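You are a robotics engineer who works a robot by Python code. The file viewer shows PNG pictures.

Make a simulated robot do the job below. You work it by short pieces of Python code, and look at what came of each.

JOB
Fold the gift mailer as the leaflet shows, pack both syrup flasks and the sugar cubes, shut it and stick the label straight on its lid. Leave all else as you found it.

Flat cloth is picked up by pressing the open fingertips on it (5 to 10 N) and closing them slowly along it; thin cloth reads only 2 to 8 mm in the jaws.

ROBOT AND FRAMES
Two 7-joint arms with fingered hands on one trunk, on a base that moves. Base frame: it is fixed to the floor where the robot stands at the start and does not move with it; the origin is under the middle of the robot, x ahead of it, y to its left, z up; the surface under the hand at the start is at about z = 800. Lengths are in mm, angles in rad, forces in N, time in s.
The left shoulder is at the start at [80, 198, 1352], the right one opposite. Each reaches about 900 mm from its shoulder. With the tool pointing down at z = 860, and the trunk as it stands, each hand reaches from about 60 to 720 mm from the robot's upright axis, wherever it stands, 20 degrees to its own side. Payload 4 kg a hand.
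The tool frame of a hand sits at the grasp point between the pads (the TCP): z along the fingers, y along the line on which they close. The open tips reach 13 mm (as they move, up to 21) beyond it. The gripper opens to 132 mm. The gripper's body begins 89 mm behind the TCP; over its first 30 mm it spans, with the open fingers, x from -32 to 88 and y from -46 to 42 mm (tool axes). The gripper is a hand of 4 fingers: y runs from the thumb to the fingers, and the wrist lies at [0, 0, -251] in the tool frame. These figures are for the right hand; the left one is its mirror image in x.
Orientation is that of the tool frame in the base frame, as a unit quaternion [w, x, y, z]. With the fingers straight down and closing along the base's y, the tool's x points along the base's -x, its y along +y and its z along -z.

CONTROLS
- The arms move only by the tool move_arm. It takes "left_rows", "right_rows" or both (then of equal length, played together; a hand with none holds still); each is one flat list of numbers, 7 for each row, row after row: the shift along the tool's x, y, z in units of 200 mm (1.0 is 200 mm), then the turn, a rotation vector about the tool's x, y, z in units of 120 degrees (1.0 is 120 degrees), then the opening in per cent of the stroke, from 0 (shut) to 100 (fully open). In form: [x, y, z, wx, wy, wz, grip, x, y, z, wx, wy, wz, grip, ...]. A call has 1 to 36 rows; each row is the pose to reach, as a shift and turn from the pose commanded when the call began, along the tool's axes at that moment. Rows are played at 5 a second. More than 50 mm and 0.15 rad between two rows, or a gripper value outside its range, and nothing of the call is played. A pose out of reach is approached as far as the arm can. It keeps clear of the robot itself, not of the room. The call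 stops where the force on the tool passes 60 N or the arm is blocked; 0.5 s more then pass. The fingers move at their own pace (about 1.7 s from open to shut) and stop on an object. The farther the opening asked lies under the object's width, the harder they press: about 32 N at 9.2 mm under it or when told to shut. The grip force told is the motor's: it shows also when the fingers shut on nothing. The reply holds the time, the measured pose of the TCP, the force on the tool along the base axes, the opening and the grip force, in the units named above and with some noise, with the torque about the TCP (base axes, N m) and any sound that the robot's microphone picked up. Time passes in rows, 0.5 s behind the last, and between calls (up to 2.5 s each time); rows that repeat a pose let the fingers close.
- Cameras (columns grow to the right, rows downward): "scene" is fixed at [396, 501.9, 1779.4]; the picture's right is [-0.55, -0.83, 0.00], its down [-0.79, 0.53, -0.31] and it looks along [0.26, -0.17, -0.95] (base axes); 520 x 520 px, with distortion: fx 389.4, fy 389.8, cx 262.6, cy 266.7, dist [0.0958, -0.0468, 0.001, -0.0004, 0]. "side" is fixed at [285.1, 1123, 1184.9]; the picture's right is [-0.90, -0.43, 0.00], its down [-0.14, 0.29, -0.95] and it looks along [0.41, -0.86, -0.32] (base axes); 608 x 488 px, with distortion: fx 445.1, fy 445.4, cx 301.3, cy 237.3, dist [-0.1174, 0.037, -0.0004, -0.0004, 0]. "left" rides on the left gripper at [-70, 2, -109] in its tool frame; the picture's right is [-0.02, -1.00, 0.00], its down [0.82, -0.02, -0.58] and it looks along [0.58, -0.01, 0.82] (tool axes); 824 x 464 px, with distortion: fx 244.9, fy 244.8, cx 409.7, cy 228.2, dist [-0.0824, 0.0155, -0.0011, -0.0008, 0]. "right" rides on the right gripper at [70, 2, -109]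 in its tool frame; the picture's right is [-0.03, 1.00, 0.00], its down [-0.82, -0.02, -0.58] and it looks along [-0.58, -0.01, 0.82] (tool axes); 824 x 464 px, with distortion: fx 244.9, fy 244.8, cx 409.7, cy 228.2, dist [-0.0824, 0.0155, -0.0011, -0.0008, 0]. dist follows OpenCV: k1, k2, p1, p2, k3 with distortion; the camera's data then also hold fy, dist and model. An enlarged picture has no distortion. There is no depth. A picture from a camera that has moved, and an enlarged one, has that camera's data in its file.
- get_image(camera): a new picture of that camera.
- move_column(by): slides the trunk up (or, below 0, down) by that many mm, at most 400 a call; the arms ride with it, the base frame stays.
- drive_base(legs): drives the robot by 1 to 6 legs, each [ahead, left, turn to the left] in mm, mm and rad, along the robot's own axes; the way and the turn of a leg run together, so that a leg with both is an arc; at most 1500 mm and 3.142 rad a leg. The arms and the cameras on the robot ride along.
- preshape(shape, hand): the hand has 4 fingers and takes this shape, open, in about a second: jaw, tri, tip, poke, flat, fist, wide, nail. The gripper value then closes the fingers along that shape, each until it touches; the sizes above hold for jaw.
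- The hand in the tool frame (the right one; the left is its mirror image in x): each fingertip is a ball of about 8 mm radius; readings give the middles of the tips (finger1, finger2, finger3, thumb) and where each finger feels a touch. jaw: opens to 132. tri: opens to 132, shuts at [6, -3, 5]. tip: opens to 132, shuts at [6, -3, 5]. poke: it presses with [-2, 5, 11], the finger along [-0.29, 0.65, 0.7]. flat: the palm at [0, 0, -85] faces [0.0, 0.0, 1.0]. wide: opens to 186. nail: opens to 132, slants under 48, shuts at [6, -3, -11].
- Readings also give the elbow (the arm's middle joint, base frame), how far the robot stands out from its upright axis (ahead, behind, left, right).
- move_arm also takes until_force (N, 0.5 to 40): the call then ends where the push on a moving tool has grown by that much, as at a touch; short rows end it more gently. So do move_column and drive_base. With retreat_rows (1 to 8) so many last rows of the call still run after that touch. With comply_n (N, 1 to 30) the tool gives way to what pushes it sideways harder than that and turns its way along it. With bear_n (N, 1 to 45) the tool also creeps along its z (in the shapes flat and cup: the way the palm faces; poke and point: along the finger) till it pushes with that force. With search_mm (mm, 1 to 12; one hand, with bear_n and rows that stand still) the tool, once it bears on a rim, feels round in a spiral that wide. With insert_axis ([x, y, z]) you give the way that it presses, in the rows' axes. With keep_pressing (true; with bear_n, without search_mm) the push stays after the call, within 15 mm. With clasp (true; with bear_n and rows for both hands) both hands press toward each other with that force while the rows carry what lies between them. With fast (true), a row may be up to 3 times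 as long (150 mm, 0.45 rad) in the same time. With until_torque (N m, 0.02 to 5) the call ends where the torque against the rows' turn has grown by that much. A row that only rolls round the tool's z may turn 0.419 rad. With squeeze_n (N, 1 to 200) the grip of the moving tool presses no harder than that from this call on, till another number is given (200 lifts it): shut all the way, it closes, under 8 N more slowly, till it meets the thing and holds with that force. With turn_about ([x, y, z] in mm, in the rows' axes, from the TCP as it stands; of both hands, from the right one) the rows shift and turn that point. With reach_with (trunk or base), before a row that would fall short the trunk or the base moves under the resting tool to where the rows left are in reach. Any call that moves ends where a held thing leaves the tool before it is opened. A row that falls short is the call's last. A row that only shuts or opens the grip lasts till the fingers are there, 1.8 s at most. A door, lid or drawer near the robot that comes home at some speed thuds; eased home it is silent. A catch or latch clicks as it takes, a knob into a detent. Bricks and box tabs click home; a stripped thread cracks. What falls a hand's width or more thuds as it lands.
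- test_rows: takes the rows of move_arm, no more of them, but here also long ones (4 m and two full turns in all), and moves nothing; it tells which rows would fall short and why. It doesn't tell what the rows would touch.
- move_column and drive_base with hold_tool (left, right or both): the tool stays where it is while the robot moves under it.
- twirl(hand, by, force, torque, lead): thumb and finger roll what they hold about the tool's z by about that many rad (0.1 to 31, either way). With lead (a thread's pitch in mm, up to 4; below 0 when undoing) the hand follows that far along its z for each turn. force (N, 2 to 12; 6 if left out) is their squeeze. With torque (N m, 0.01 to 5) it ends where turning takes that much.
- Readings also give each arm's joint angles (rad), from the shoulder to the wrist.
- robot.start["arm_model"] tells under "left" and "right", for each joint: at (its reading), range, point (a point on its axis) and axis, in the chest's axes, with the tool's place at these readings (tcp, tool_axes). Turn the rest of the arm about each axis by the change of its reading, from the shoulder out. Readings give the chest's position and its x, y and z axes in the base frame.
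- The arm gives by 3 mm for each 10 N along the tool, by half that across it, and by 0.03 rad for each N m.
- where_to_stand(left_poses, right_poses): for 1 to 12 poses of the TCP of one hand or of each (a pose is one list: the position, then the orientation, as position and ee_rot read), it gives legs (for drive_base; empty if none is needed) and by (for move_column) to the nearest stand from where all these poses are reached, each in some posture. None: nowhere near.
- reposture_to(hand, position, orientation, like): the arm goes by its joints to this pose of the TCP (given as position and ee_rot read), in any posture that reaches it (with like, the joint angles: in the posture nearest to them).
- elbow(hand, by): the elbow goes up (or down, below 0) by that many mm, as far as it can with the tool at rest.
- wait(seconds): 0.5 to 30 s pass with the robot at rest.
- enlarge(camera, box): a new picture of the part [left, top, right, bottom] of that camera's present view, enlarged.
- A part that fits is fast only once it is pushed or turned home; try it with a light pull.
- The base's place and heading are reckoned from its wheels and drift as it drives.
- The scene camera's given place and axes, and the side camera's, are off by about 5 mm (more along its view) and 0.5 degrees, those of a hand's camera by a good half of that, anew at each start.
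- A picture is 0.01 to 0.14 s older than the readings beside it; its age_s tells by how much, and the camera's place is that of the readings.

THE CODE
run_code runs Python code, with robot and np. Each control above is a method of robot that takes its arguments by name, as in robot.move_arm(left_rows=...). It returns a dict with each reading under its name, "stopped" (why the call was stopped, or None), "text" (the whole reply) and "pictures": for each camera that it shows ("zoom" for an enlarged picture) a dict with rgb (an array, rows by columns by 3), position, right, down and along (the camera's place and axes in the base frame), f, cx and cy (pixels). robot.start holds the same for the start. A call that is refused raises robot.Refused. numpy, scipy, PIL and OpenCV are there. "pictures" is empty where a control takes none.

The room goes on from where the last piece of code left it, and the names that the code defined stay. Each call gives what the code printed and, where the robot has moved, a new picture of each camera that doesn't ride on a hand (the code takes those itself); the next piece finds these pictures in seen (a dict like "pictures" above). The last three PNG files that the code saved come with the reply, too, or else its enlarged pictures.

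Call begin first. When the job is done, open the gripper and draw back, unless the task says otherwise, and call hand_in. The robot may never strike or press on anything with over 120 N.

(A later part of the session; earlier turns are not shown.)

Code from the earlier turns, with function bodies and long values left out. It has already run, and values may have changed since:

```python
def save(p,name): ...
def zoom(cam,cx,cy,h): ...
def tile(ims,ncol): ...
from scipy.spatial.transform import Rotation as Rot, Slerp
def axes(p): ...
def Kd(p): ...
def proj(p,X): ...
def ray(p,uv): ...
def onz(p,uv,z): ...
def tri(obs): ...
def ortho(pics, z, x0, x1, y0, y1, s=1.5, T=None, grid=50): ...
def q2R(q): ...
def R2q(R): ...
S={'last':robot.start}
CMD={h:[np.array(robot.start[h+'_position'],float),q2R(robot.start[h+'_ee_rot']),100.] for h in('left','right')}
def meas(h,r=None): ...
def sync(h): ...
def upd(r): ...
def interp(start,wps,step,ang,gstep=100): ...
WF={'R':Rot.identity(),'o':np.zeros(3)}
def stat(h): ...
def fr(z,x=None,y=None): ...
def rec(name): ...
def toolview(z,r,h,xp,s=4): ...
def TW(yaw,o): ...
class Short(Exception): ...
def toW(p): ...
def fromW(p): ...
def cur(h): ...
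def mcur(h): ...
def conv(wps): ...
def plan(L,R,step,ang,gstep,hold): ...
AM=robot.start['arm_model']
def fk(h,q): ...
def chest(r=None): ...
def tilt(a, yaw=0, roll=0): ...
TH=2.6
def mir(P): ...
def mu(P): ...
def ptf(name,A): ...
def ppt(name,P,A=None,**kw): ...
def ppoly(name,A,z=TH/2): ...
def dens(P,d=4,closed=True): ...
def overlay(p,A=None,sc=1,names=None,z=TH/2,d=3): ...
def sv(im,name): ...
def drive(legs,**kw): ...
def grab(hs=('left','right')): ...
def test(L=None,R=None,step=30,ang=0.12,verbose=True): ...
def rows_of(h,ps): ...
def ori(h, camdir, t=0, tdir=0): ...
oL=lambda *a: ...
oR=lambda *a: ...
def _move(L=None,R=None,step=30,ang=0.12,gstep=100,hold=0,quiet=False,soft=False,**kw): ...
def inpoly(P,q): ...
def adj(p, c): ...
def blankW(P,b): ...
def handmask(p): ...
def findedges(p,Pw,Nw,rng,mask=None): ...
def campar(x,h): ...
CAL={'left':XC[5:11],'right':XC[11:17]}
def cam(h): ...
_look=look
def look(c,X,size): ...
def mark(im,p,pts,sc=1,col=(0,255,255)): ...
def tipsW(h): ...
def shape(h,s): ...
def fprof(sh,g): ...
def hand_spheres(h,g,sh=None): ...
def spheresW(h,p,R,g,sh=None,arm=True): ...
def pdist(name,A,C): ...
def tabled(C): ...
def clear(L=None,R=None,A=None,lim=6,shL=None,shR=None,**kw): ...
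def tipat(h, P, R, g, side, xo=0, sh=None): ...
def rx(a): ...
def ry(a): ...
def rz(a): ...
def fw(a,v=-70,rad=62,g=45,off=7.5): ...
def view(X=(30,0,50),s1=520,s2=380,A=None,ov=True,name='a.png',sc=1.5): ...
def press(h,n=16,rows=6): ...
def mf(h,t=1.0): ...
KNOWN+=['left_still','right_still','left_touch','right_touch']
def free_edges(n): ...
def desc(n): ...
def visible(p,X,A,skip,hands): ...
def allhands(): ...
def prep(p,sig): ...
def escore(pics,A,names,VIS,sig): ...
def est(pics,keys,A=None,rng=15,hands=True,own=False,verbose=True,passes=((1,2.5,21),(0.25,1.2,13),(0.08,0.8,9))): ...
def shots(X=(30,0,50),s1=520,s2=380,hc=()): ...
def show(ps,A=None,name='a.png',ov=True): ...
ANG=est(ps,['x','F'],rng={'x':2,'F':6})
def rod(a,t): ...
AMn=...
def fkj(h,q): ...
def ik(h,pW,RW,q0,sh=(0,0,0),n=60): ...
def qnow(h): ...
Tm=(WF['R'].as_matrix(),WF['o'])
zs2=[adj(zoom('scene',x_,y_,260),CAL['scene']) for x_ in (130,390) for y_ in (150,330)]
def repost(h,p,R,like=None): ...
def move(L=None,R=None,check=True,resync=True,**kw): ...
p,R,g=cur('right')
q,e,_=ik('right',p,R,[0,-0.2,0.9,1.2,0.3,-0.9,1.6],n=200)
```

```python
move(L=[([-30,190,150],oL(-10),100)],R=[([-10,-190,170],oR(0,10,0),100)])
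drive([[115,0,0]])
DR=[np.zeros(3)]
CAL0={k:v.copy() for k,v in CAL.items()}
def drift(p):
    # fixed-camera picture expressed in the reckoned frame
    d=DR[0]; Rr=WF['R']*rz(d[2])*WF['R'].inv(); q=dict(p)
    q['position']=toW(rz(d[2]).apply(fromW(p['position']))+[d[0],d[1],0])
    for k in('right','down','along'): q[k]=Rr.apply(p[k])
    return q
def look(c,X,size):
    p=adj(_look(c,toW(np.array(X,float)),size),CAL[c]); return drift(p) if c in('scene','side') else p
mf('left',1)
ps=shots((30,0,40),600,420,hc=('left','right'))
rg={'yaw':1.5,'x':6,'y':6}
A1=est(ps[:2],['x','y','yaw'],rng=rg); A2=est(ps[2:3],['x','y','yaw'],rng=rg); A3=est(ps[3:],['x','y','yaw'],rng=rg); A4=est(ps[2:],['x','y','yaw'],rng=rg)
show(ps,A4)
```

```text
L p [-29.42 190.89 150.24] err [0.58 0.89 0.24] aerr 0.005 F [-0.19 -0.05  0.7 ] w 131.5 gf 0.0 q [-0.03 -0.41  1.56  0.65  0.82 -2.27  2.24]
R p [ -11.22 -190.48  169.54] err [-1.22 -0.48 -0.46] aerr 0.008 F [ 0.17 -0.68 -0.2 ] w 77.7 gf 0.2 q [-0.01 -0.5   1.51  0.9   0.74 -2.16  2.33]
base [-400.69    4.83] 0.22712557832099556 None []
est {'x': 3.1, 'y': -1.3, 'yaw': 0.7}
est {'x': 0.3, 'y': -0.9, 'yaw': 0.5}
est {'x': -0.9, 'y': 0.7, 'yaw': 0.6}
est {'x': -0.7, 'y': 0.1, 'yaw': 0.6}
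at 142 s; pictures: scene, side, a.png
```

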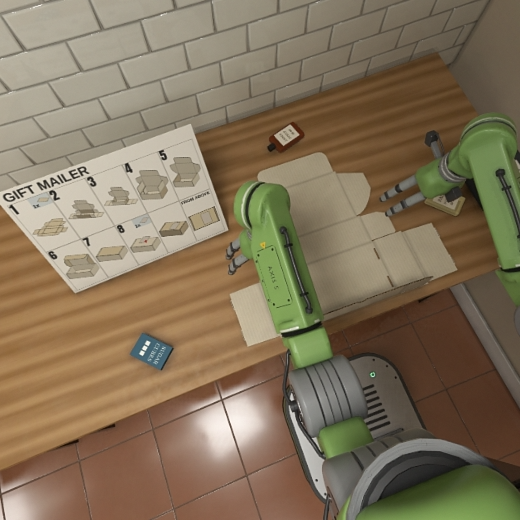

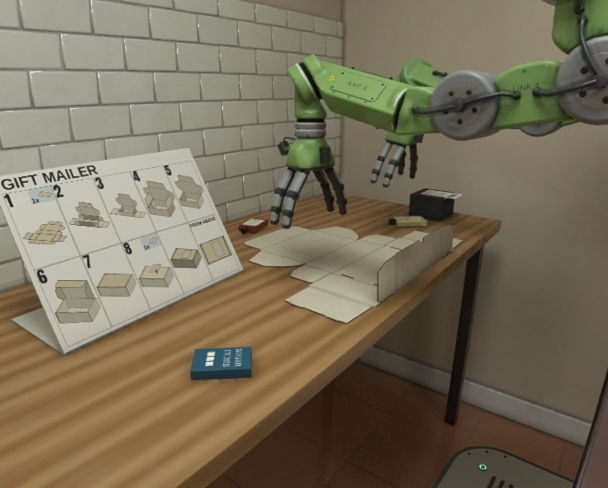

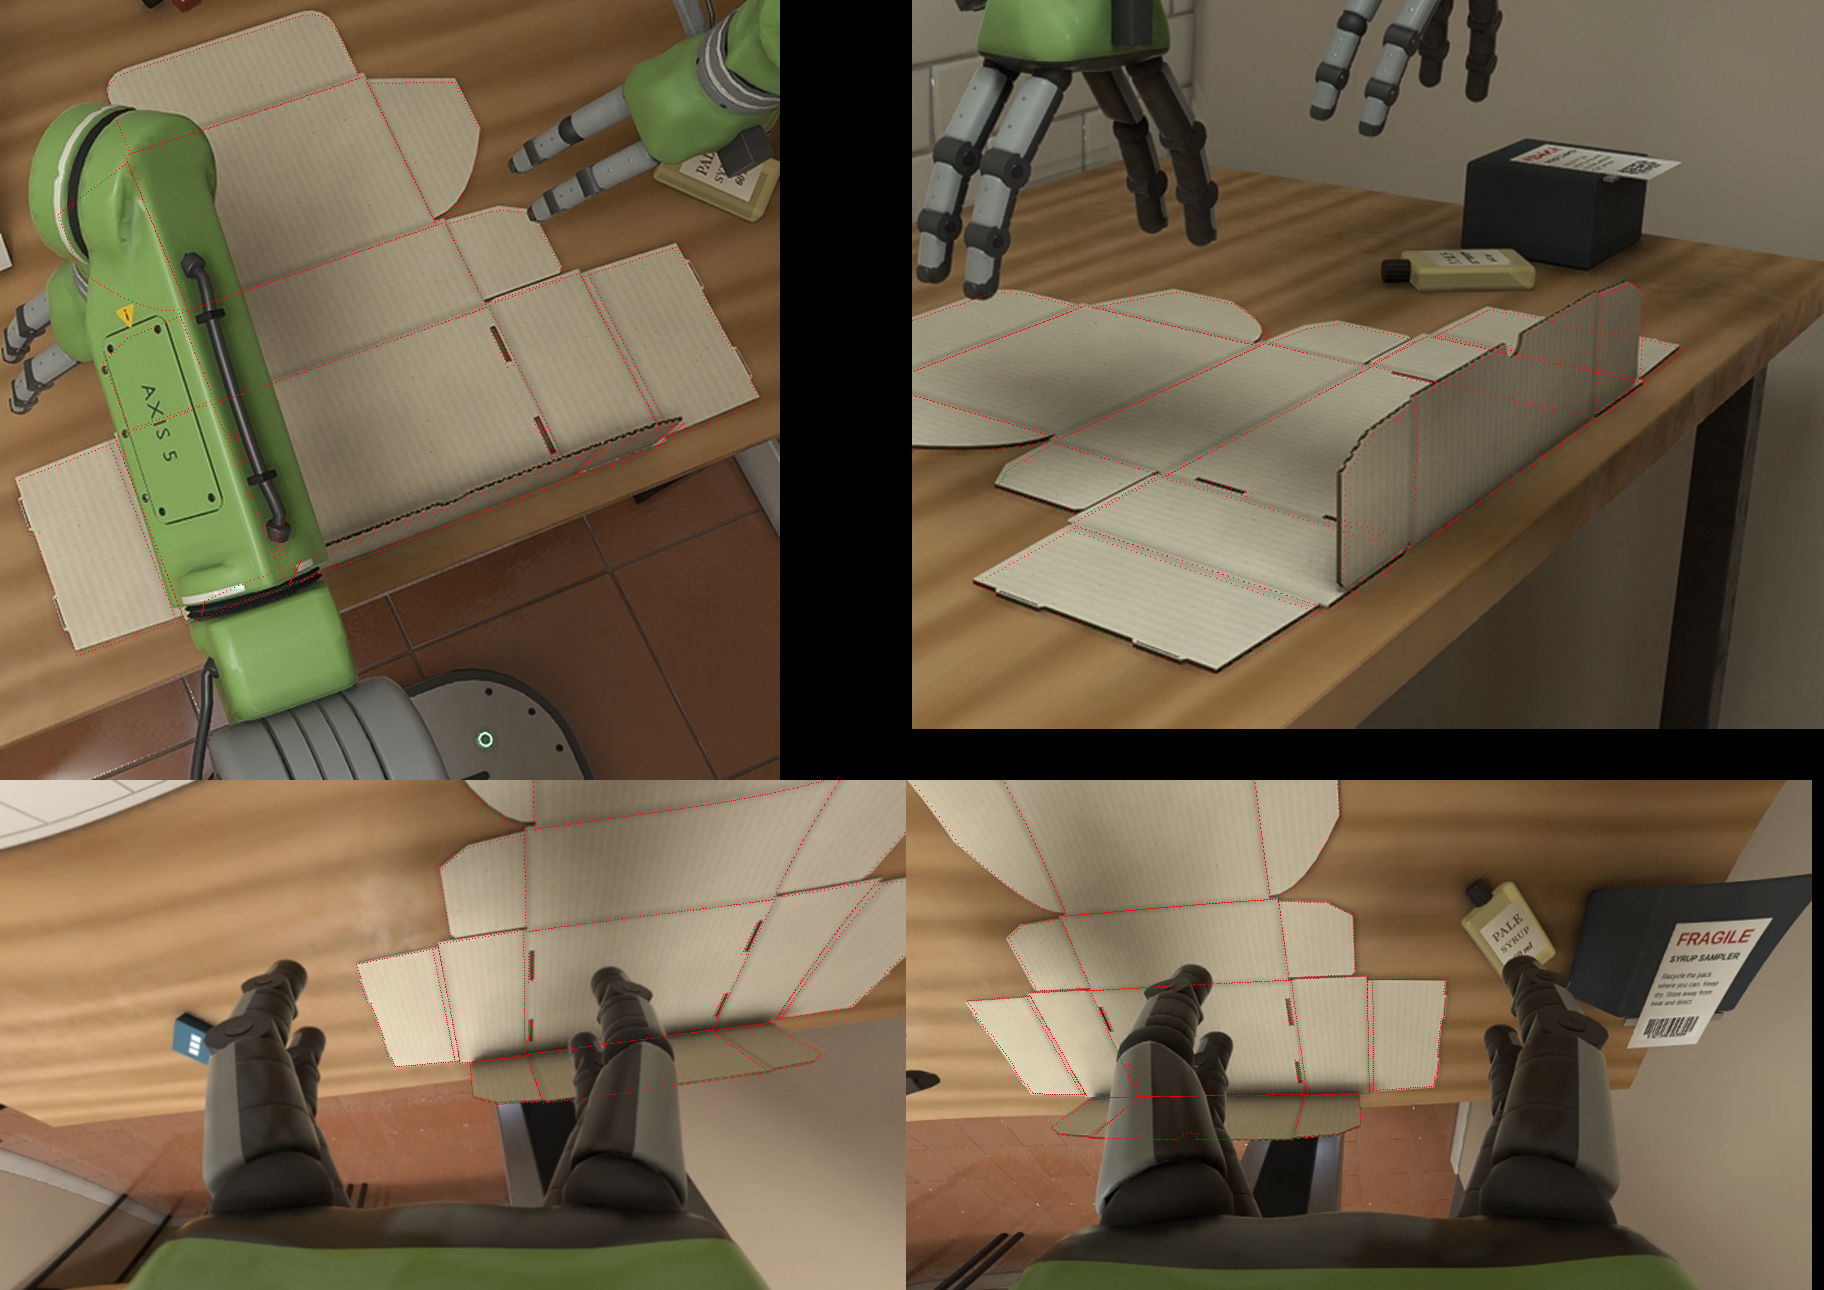

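```python
DR[0]=np.array([-3.5,1.2,-0.1]); ANG.update(x=-0.4,y=-0.1,yaw=0.6)
def column(by,**kw):
    r=upd(robot.move_column(by=by,**kw)); sync('left');sync('right'); print('chest z',r['chest position'][2]-WF['o'][2],r['stopped']); return r
move(L=[([60,150,210],oL(-90),60),([40,100,210],oL(-179),60)],R=[([120,-200,210],oR(0),100)])
column(-80)
shape('right','nail')
HL=(np.array([8,0,13+TH]),oL(-179),60)
Rn=oR(0.6,12,90)
side=1 if Rn.apply([0,1,0])[1]<0 else -1; print('side',side)
E=ppt('wR',[249.5,-181.5,0]); print(E)
wn=(tipat('right',E+[0,-20,9],Rn,34,side),Rn,34)
print(wn[0],clear(L=HL,R=wn))
move(L=[(HL[0]+[0,0,100],HL[1],HL[2]),(HL[0]+[0,0,8],None,None)],R=[(wn[0]+[0,0,60],Rn,34),(wn[0]+[0,0,10],None,None)],hold=2)
move(L=[(HL[0]+[0,0,-6],None,None)],step=3,until_force=3); press('left',20,4)
print(S['last']['right_fingertips'])
ps=shots(E,200,160,hc=('right','left')); show(ps)
```

```text
L p [ 37.61  99.2  209.54] err [-2.39 -0.8  -0.46] aerr 0.006 F [0.39 0.1  0.6 ] w 79.1 gf 0.1 q [-0.28 -0.47  1.54  0.99  1.3  -2.87  0.02]
R p [ 122.68 -201.65  208.34] err [ 2.68 -1.65 -1.66] aerr 0.004 F [-0.27  0.65  0.7 ] w 131.9 gf 0.1 q [ 0.02 -0.17  1.57  0.52  0.96 -2.47  2.51]
chest z 472.6427328014736 None
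side 1
[ 250.99 -178.98    0.  ]
[ 250.68 -168.05    5.16] ['L.dist+-base 5', 'L.dist--base 5', 'L.tip+-base 0', 'L.tip--base 0', 'L.tip+-table 3', 'L.tip--table 3', 'R.dist+-table 2', 'R.tip+-table 1']
L p [ 9.22  1.19 25.44] err [1.22 1.19 1.84] aerr 0.003 F [ 0.29 -0.34 -0.2 ] w 79.1 gf 0.1 q [-0.55 -0.38  1.2   1.06  0.9  -2.39 -0.11]
R p [ 249.78 -167.     14.14] err [-0.9   1.05 -1.02] aerr 0.005 F [ 0.61 -0.36 -0.5 ] w 47.0 gf 0.1 q [ 0.05  0.62  0.62  0.29  0.81 -1.87  2.1 ]
  >> stopped in row 6 (left hand): the force on the tool changed by as much as was asked; the commanded pose now lies on the row's line, as far along as the tool got | ["stopped in row 6 (left hand): the force on the tool changed by as much as was asked; the commanded pose now lies on the row's line, as far along as the tool got"]
L p [ 7.6  -0.96 16.34] err [0. 0. 0.] aerr 0.000 F [ 0.97 -0.17 -0.2 ] w 78.9 gf 0.0 q [-0.55 -0.38  1.17  1.07  0.88 -2.36 -0.13]
L p [ 7.84 -1.52 14.74] err [0. 0. 0.] aerr 0.000 F [-5.46  2.45 19.8 ] w 78.8 gf 0.1 q [-0.55 -0.37  1.16  1.07  0.87 -2.34 -0.14]
[[18.3, 29.8, -11.0], [-18.1, 31.1, -10.5], [-18.2, -30.8, -10.8], [18.1, -31.0, -11.0]]
at 155 s; pictures: scene, side, a.png
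```

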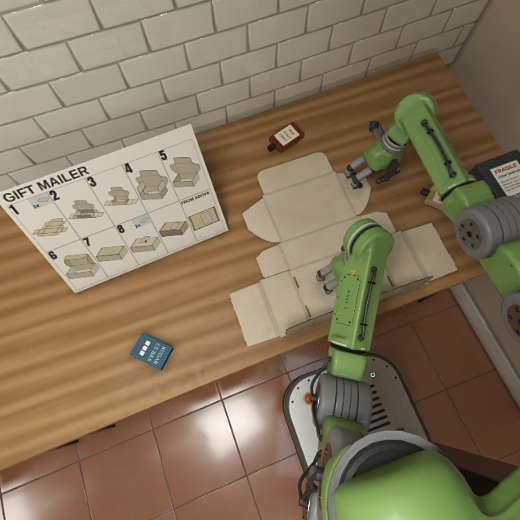

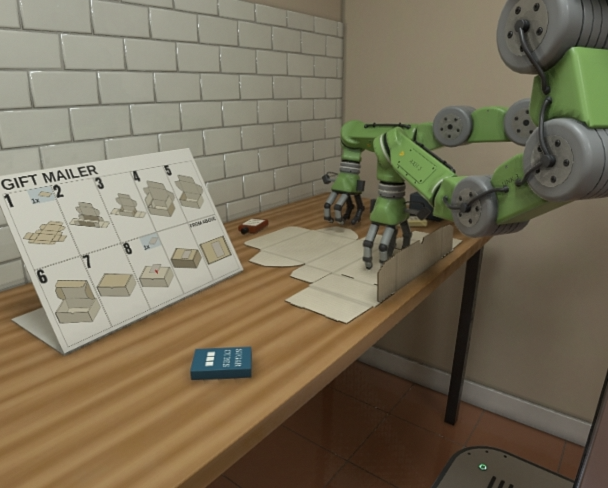

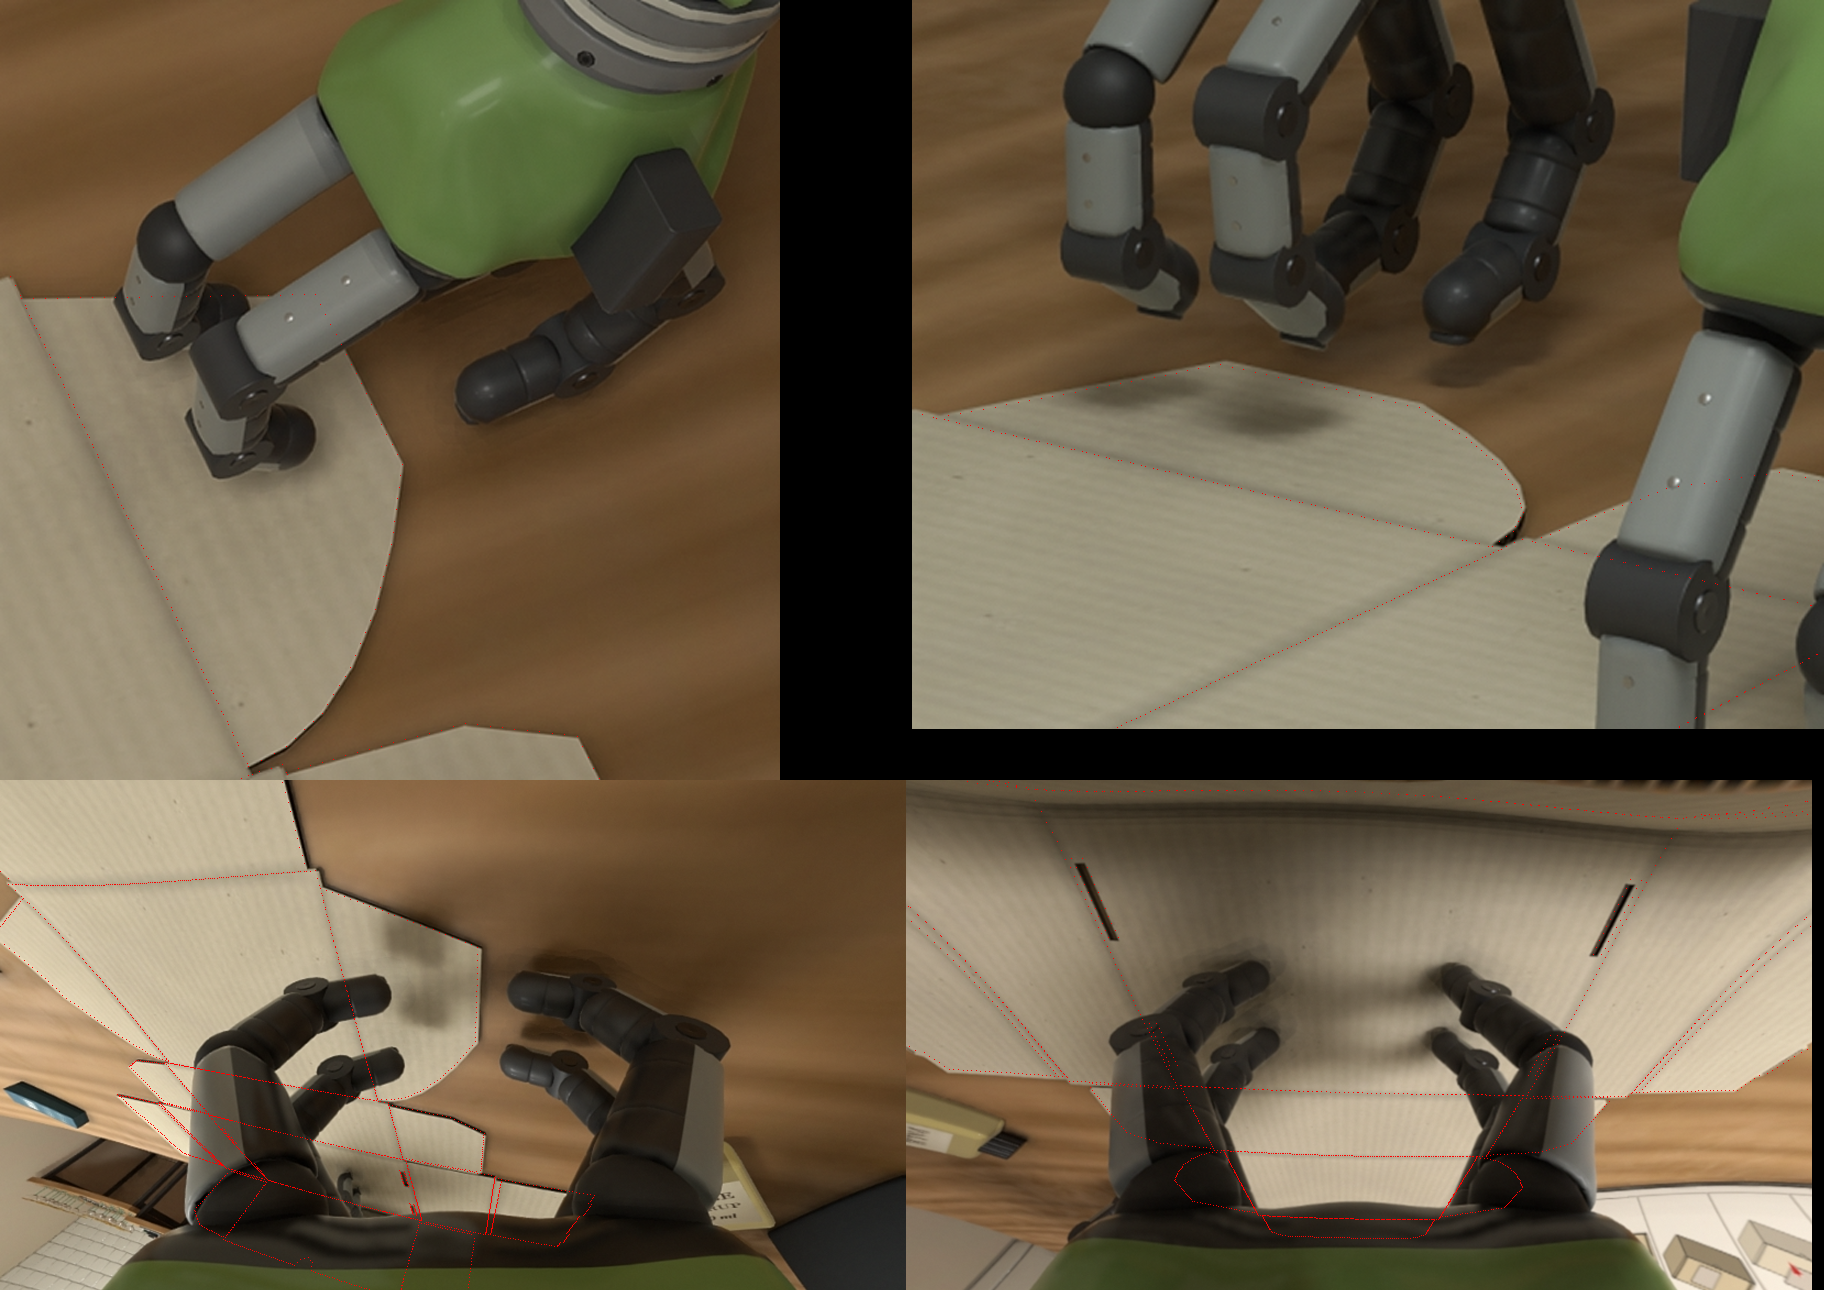

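```python
def rel(h,d,**kw):
    p,R,g=cur(h) if kw.pop('cmd',False) else (None,None,None)
    if p is None:
        if np.linalg.norm(S['last'][h+'_contact_force'])<2.5 and not S['last'].get(h+'_touch'): p=mcur(h)[0]
        else: p=cur(h)[0]
    return move(**{('L' if h=='left' else 'R'):[(p+np.array(d,float),None,kw.pop('g',None))]},**kw)
_m2=_move
def tipsB(h): return fromW(tipsW(h))
rel('right',[0,0,-14],step=2,until_force=2.5)
print(tipsB('right'),S['last'].get('right_touch'))
rel('right',[0,0,-0.8],cmd=True,resync=False,hold=2); print(mf('right',.5))
for i in range(6):
    rel('right',[0,4,0],cmd=True,resync=False,step=2,quiet=True); print(i,mf('right',.5),tipsB('right')[:2].ravel(),S['last'].get('right_touch'))
    if S['last']['right_mean force'] and abs(WF['R'].inv().apply(S['last']['right_mean force'])[1])>7: break
ps=shots(E,140,100,hc=('right',)); show(ps)
```

```text
R p [ 248.81 -167.25    0.14] err [-1.07  1.79 -0.1 ] aerr 0.003 F [ 0.12 -0.07  2.7 ] w 47.0 gf 0.0 q [ 0.05  0.65  0.56  0.29  0.78 -1.83  2.08]
[[ 267.4  -198.51    4.75]
 [ 231.01 -200.01    4.01]
 [ 230.36 -139.5    17.07]
 [ 266.65 -139.02   17.29]] [[18.1, 32.6, -2.5], [-18.0, 32.3, -3.3], None, None]
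R p [ 248.93 -167.32   -0.26] err [-0.95  1.72  0.3 ] aerr 0.004 F [-0.44  0.1   3.4 ] w 43.8 gf 0.0 q [ 0.05  0.65  0.55  0.29  0.78 -1.82  2.07]
[-0.86 -0.35  3.6 ]
0 [-1.04 -2.02  5.48] [ 268.36 -198.67    5.58  233.25 -198.4     7.09] [[17.6, 32.7, -3.0], [-18.4, 33.0, -3.6], None, None]
1 [-0.46 -1.18  3.41] [ 268.61 -190.53    6.49  233.21 -191.24    6.53] [[18.4, 32.3, -3.0], [-18.4, 31.8, -2.5], None, None]
2 [ 0.55 -1.53  3.77] [ 266.11 -186.03    5.28  230.93 -188.05    4.62] [[17.9, 32.5, -3.0], [-18.7, 33.6, -2.8], None, None]
3 [ 0.63 -2.99  3.55] [ 267.1  -185.69    5.71  231.5  -186.19    6.82] [[17.7, 27.8, -5.2], [-17.0, 29.9, -4.0], None, None]
4 [-0.37 -6.53  4.07] [ 268.   -185.69    7.79  232.31 -187.12    7.8 ] [[17.9, 26.7, -4.1], [-19.0, 27.1, -4.5], None, None]
5 [ 2.95 -8.34  2.86] [ 269.76 -180.12    7.5   233.58 -181.65    7.1 ] [[16.6, 25.4, -3.9], [-19.6, 26.8, -3.5], None, None]
at 166 s; pictures: scene, side, a.png
```

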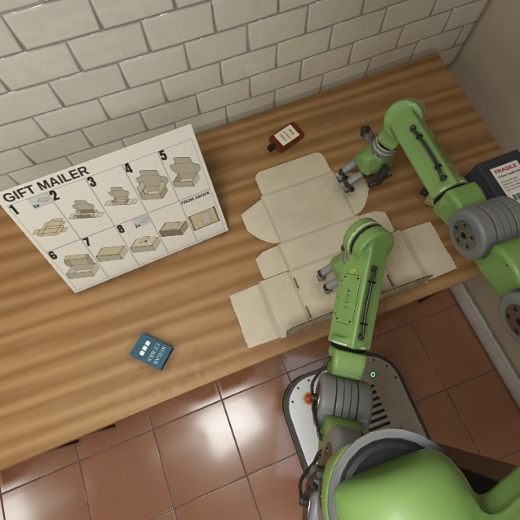

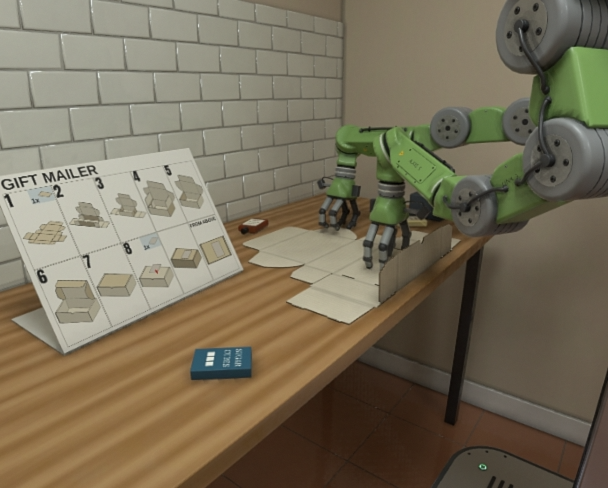

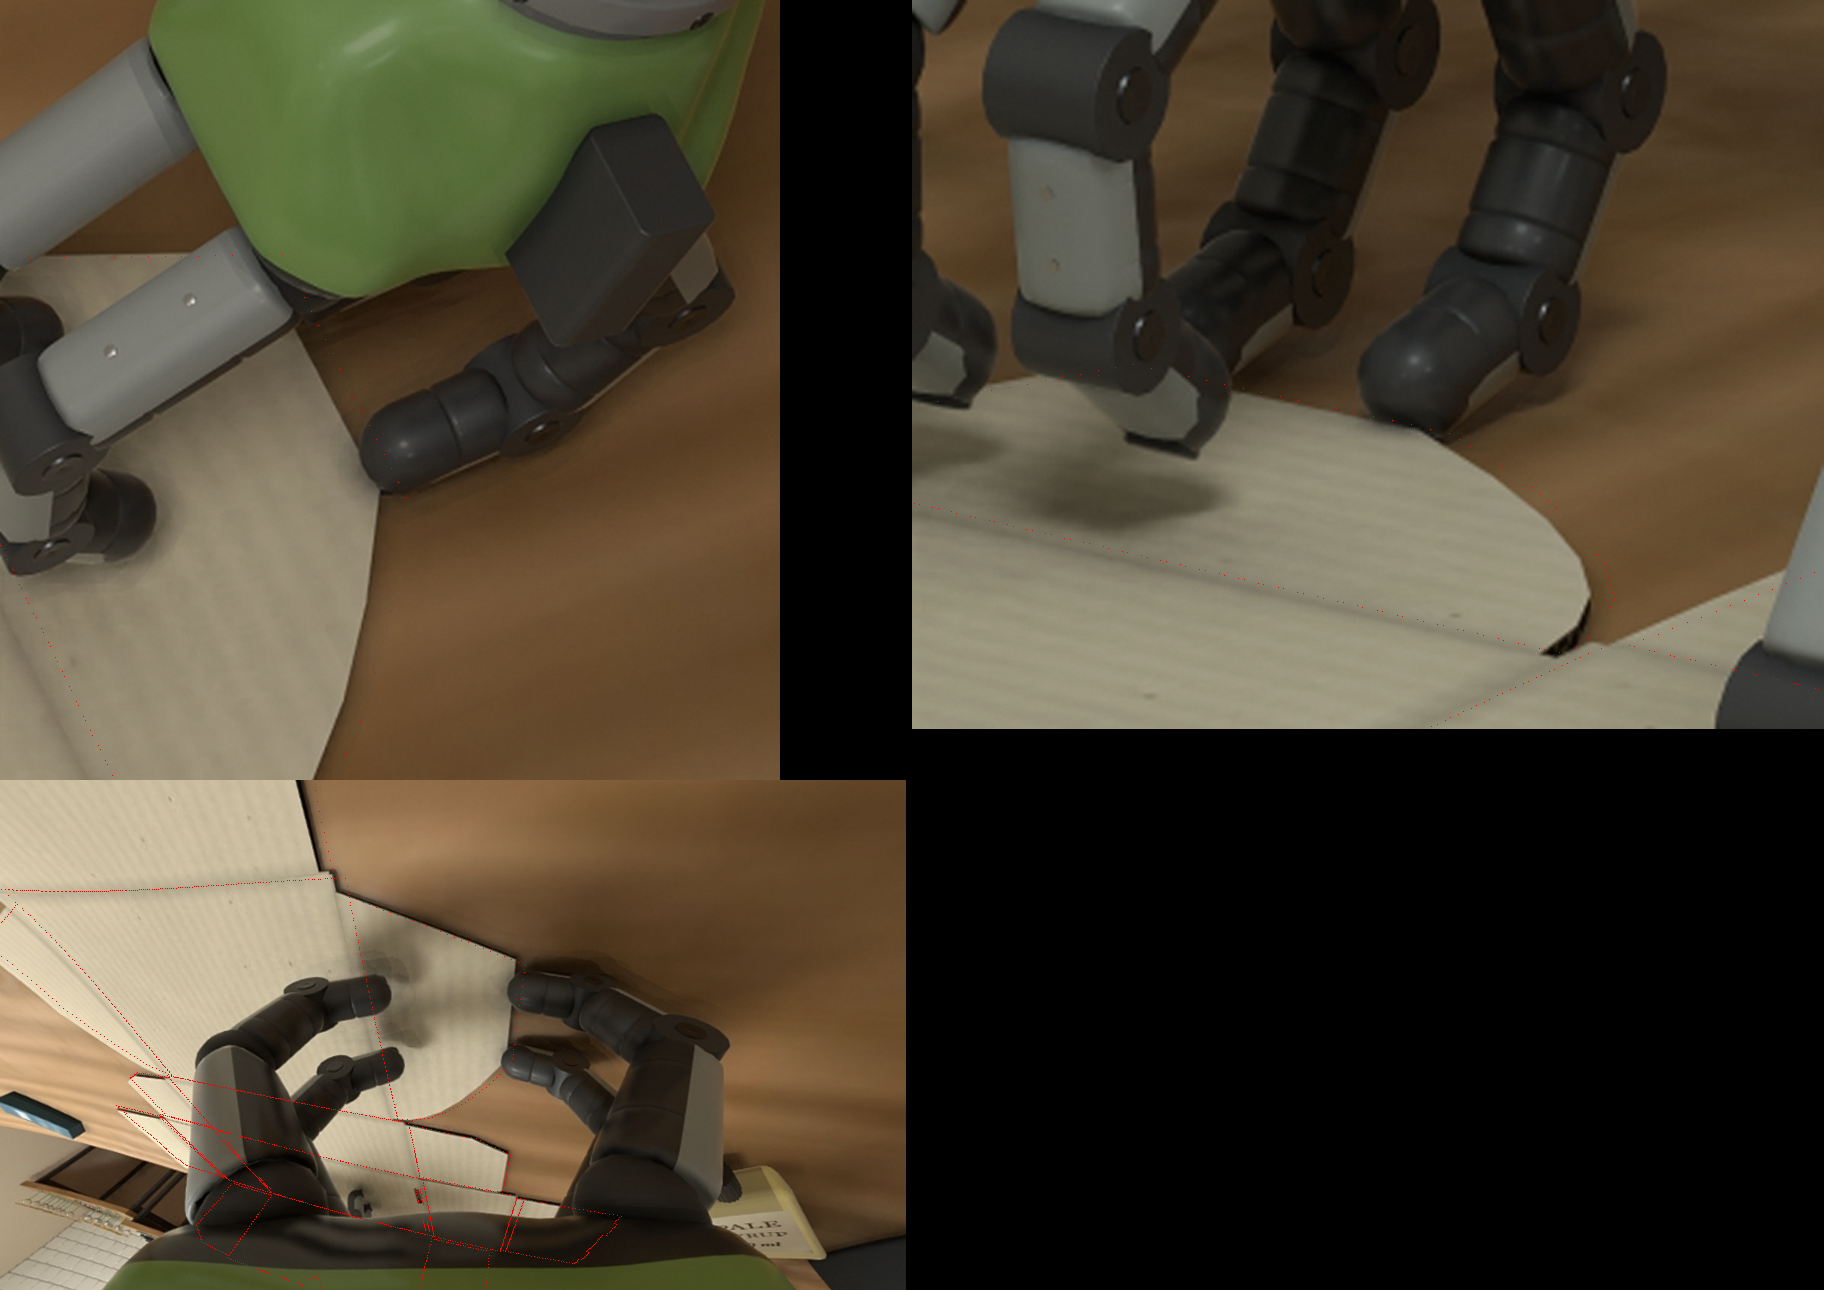

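```python
for i in range(4):
    rel('right',[0,0,3],cmd=True,resync=False,step=1.5,quiet=True); print(i,mf('right',.5),tipsB('right')[:2].ravel(),S['last'].get('right_touch'))
ps=shots(E,140,100,hc=('right',)); show(ps)
```

```text
0 [ 2.4  -5.93 -0.13] [ 267.79 -178.77    8.11  231.61 -180.3     7.78] [[14.4, 26.5, -3.2], [-18.0, 26.6, -3.2], None, None]
1 [ 0.35 -3.94  0.03] [ 267.88 -176.23    9.36  231.69 -176.88   10.54] [None, [-16.7, 26.4, -1.4], None, None]
2 [-0.39 -3.26 -0.14] [ 267.89 -178.22    9.83  232.39 -177.95   11.58] [None, [-18.2, 27.0, -2.4], None, None]
3 [ 0.43 -2.55 -0.33] [ 267.05 -178.22   13.96  231.54 -177.95   15.64] [None, [-18.0, 26.4, -3.4], None, None]
at 172 s; pictures: scene, side, a.png
```

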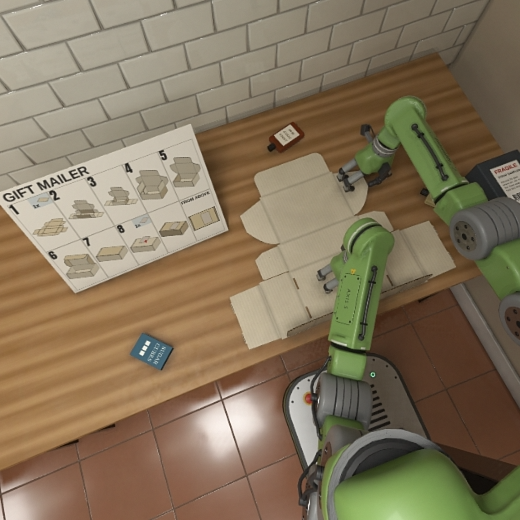

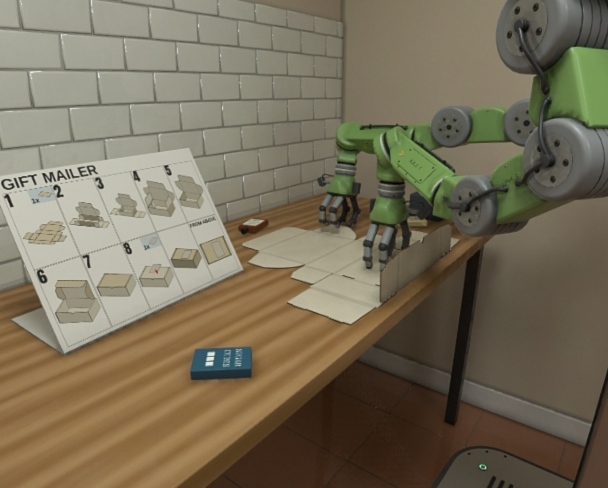

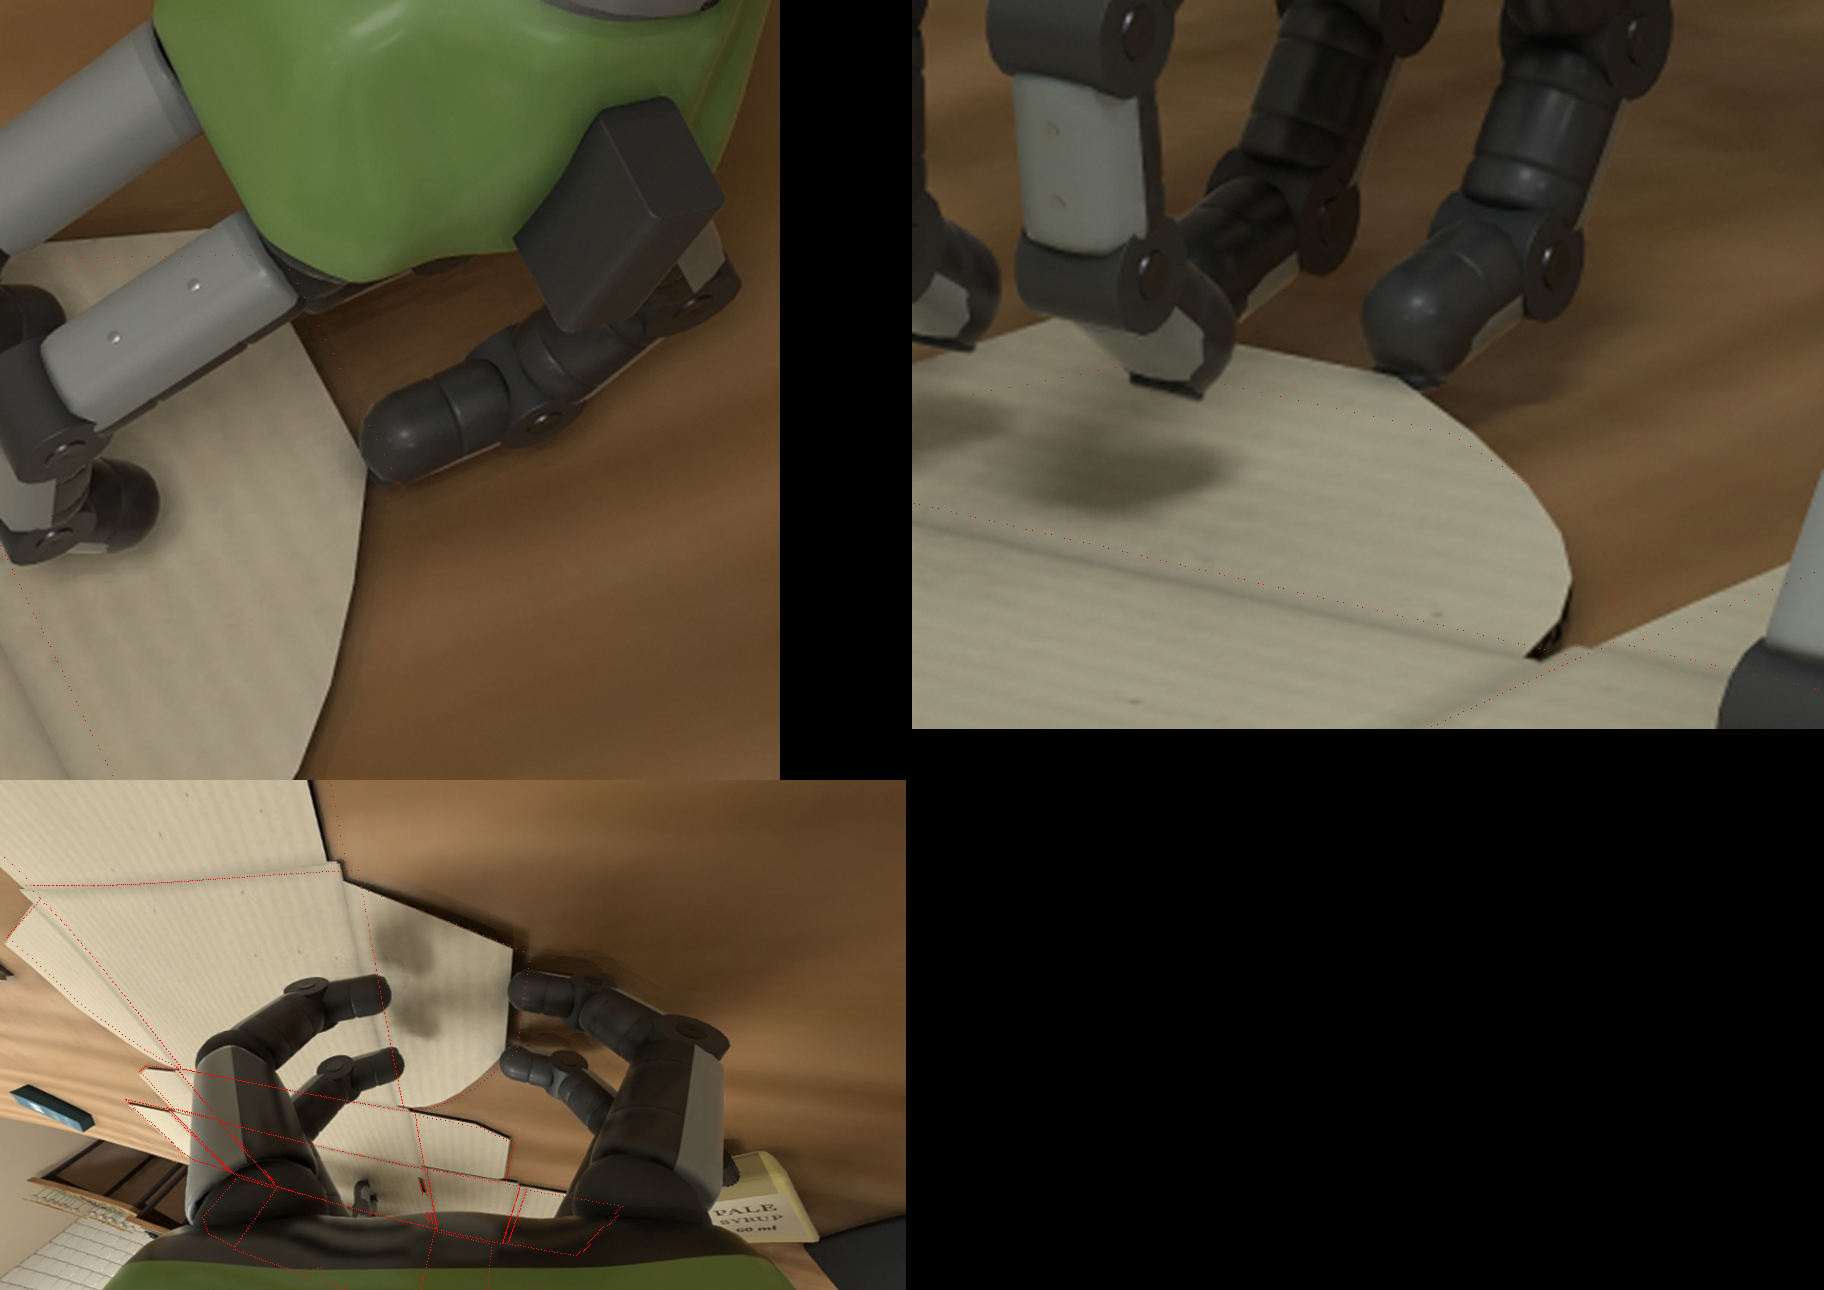

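```python
def pivot(h,loc,Rw,d=(0,0,0),**kw):
    # rotate the tool by Rw (work axes) about tool point loc, and shift that point by d
    p,R,g=cur(h); c=p+R.apply(loc); n=max(1,int(np.ceil(Rw.magnitude()/kw.pop('da',0.04))),int(np.ceil(np.linalg.norm(d)/kw.pop('ds',3)))); w=[]
    for k in range(1,n+1):
        Rk=Rot.from_rotvec(Rw.as_rotvec()*k/n)*R; w.append((c+np.array(d)*k/n-Rk.apply(loc),Rk,None))
    return move(**{('L' if h=='left' else 'R'):w},resync=False,quiet=True,**kw)
def rep(h='right'): print(mf(h,.5),tipsB(h)[:2].ravel(),S['last'].get(h+'_touch'))
near=[-18,26.5,-3];far=[18,26.5,-3]
pivot('right',near,rz(4),(0,0.7,0)); rep()
pivot('right',near,rz(3)); rep()
pivot('right',far,rz(4),(0,0.5,2)); rep()
ps=shots(E,140,100,hc=('right',)); show(ps)
```

```text
[ 0.28 -4.36 -0.55] [ 266.4  -176.51   14.23  229.88 -177.59   16.57] [[22.7, 28.0, -2.0], [-13.3, 26.8, -2.1], None, None]
[ 1.11 -4.9  -0.27] [ 268.09 -173.77   13.84  232.99 -176.73   15.75] [[23.2, 28.9, -2.0], None, None, None]
[0.11 0.09 0.21] [ 270.23 -170.65   17.63  234.42 -177.2    17.78] None
at 177 s; pictures: scene, side, a.png
```

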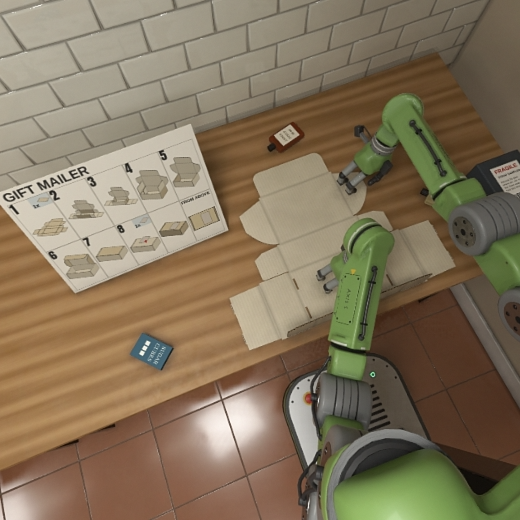

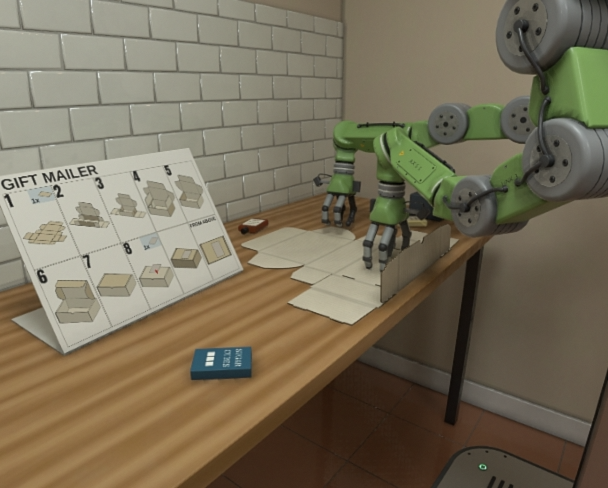

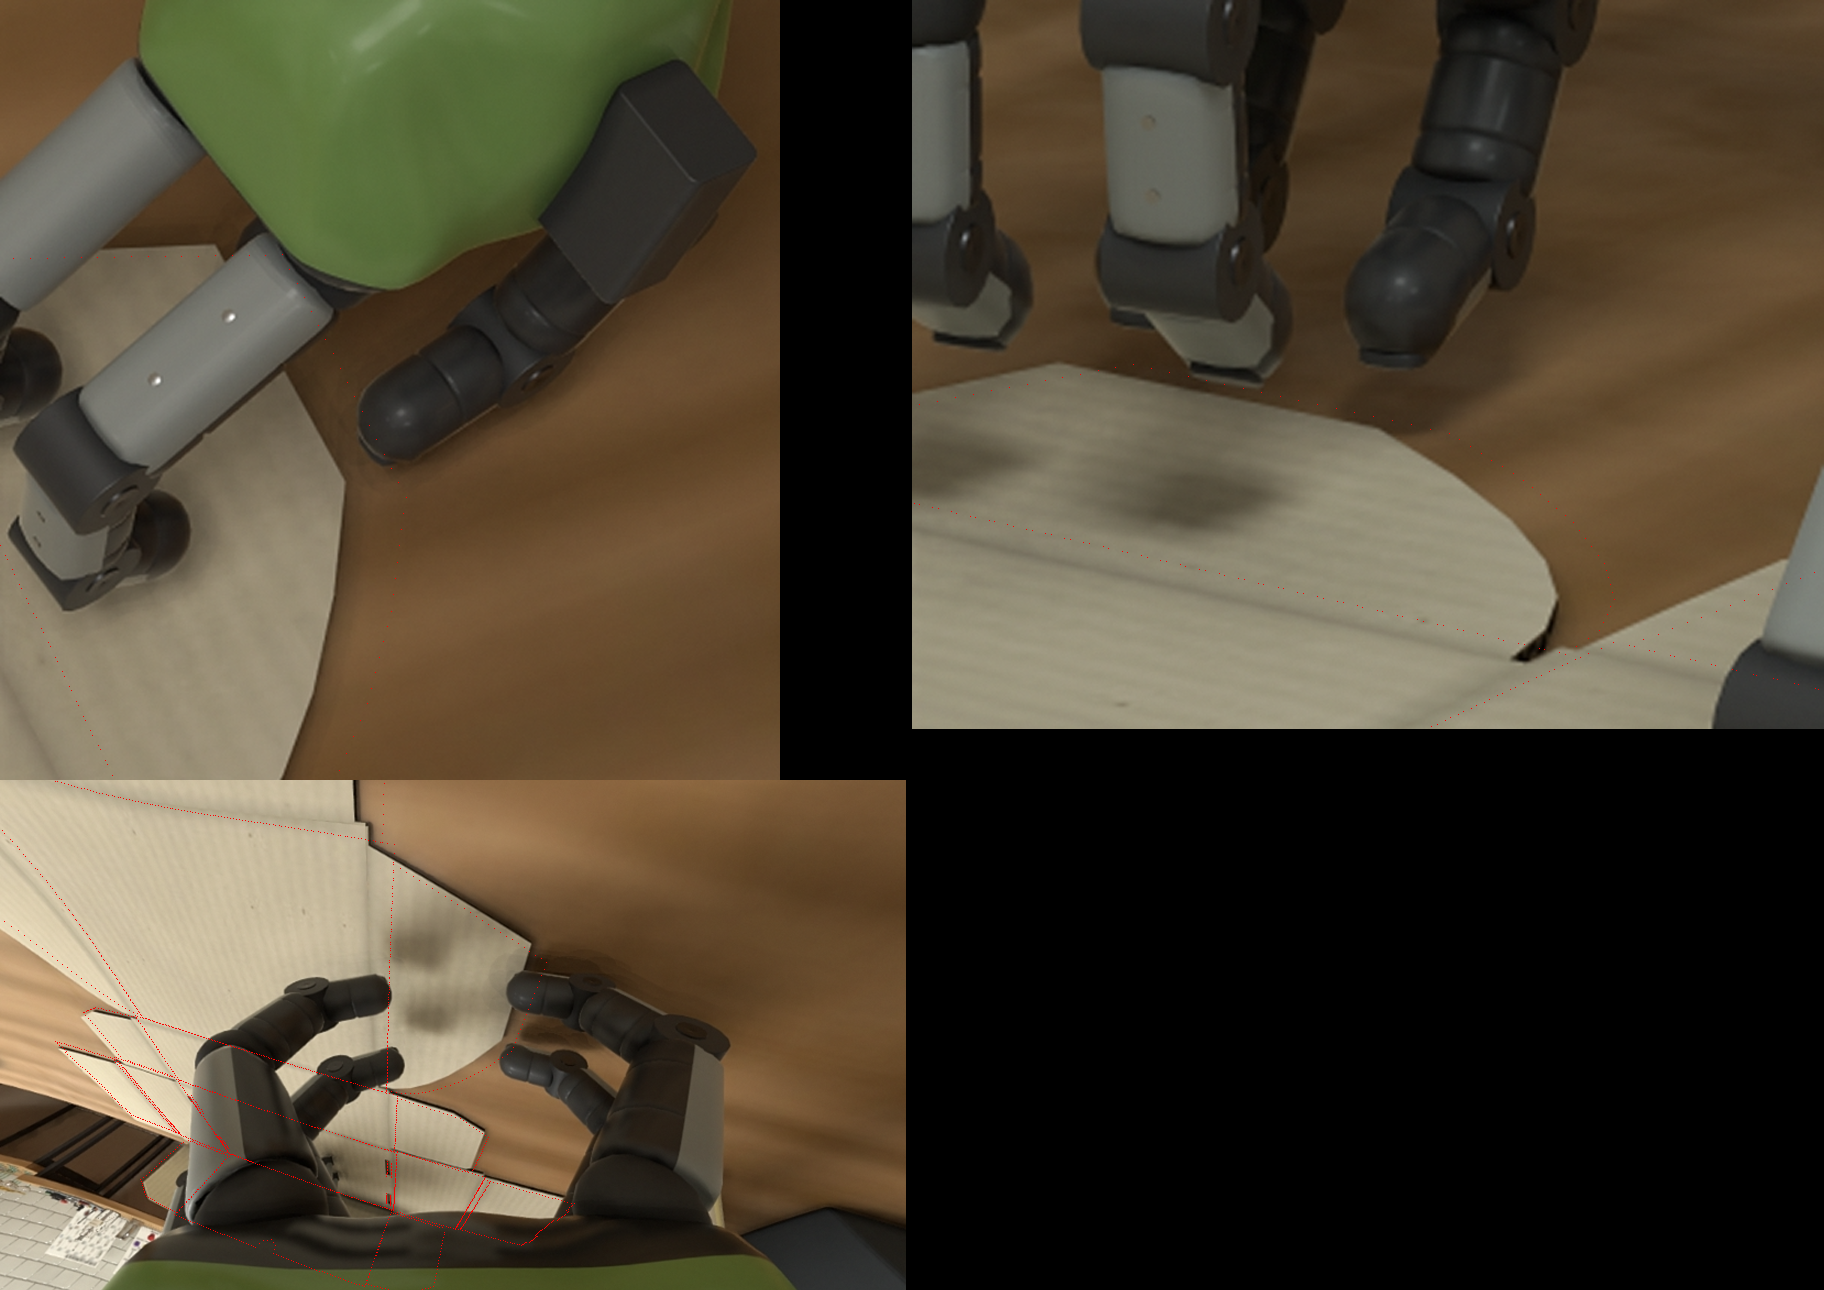

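```python
rel('right',[-30,-50,60]); shape('right','jaw')
rel('left',[0,0,60]); move(L=[([0,60,150],oL(-90),45)],R=[([170,-250,110],oR(0,30,60),45)])
ps=shots((60,0,40),640,440,hc=('left','right'))
ANG=est(ps,['yaw','x','y','yaw','F'],A=dict(ANG,yaw=3),rng={'yaw':3,'x':6,'y':6,'F':4}); show(ps)
```

```text
R p [ 214.8  -191.62   73.04] err [-0.9   1.67  0.  ] aerr 0.005 F [-0.07 -0.95 -0.1 ] w 43.1 gf 0.1 q [ 0.09  0.44  0.96  0.29  0.96 -2.17  2.07]
L p [ 7.86 -0.79 64.24] err [  0.02   0.73 -10.5 ] aerr 0.007 F [ 0.46 -0.19 -0.4 ] w 80.8 gf 0.0 q [-0.55 -0.42  1.35  1.    0.99 -2.51 -0.01]
TEST 13 rows: ['left hand would fall short: row 12, 13 (row 12: joint 3, 6 at its end (1 is at the shoulder); short by 10.0 mm and 0.122 rad; the last pose is in reach with the trunk moved by 50.0 mm; with reach_with the robot looks for a place from which the rows are in reach)']
Traceback (most recent call last):
  File "code32", line 3, in <module>
    rel('left',[0,0,60]); move(L=[([0,60,150],oL(-90),45)],R=[([170,-250,110],oR(0,30,60),45)])
                          ~~~~^^^^^^^^^^^^^^^^^^^^^^^^^^^^^^^^^^^^^^^^^^^^^^^^^^^^^^^^^^^^^^^^^
  File "code26", line 8, in move
    if check and not test(L,R,kw.get('step',30),kw.get('ang',0.12),False): raise Short('test failed')
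                                                                           ^^^^^^^^^^^^^^^^^^^^^^^^^^
Short: test failed
at 181 s; pictures: scene, side
```

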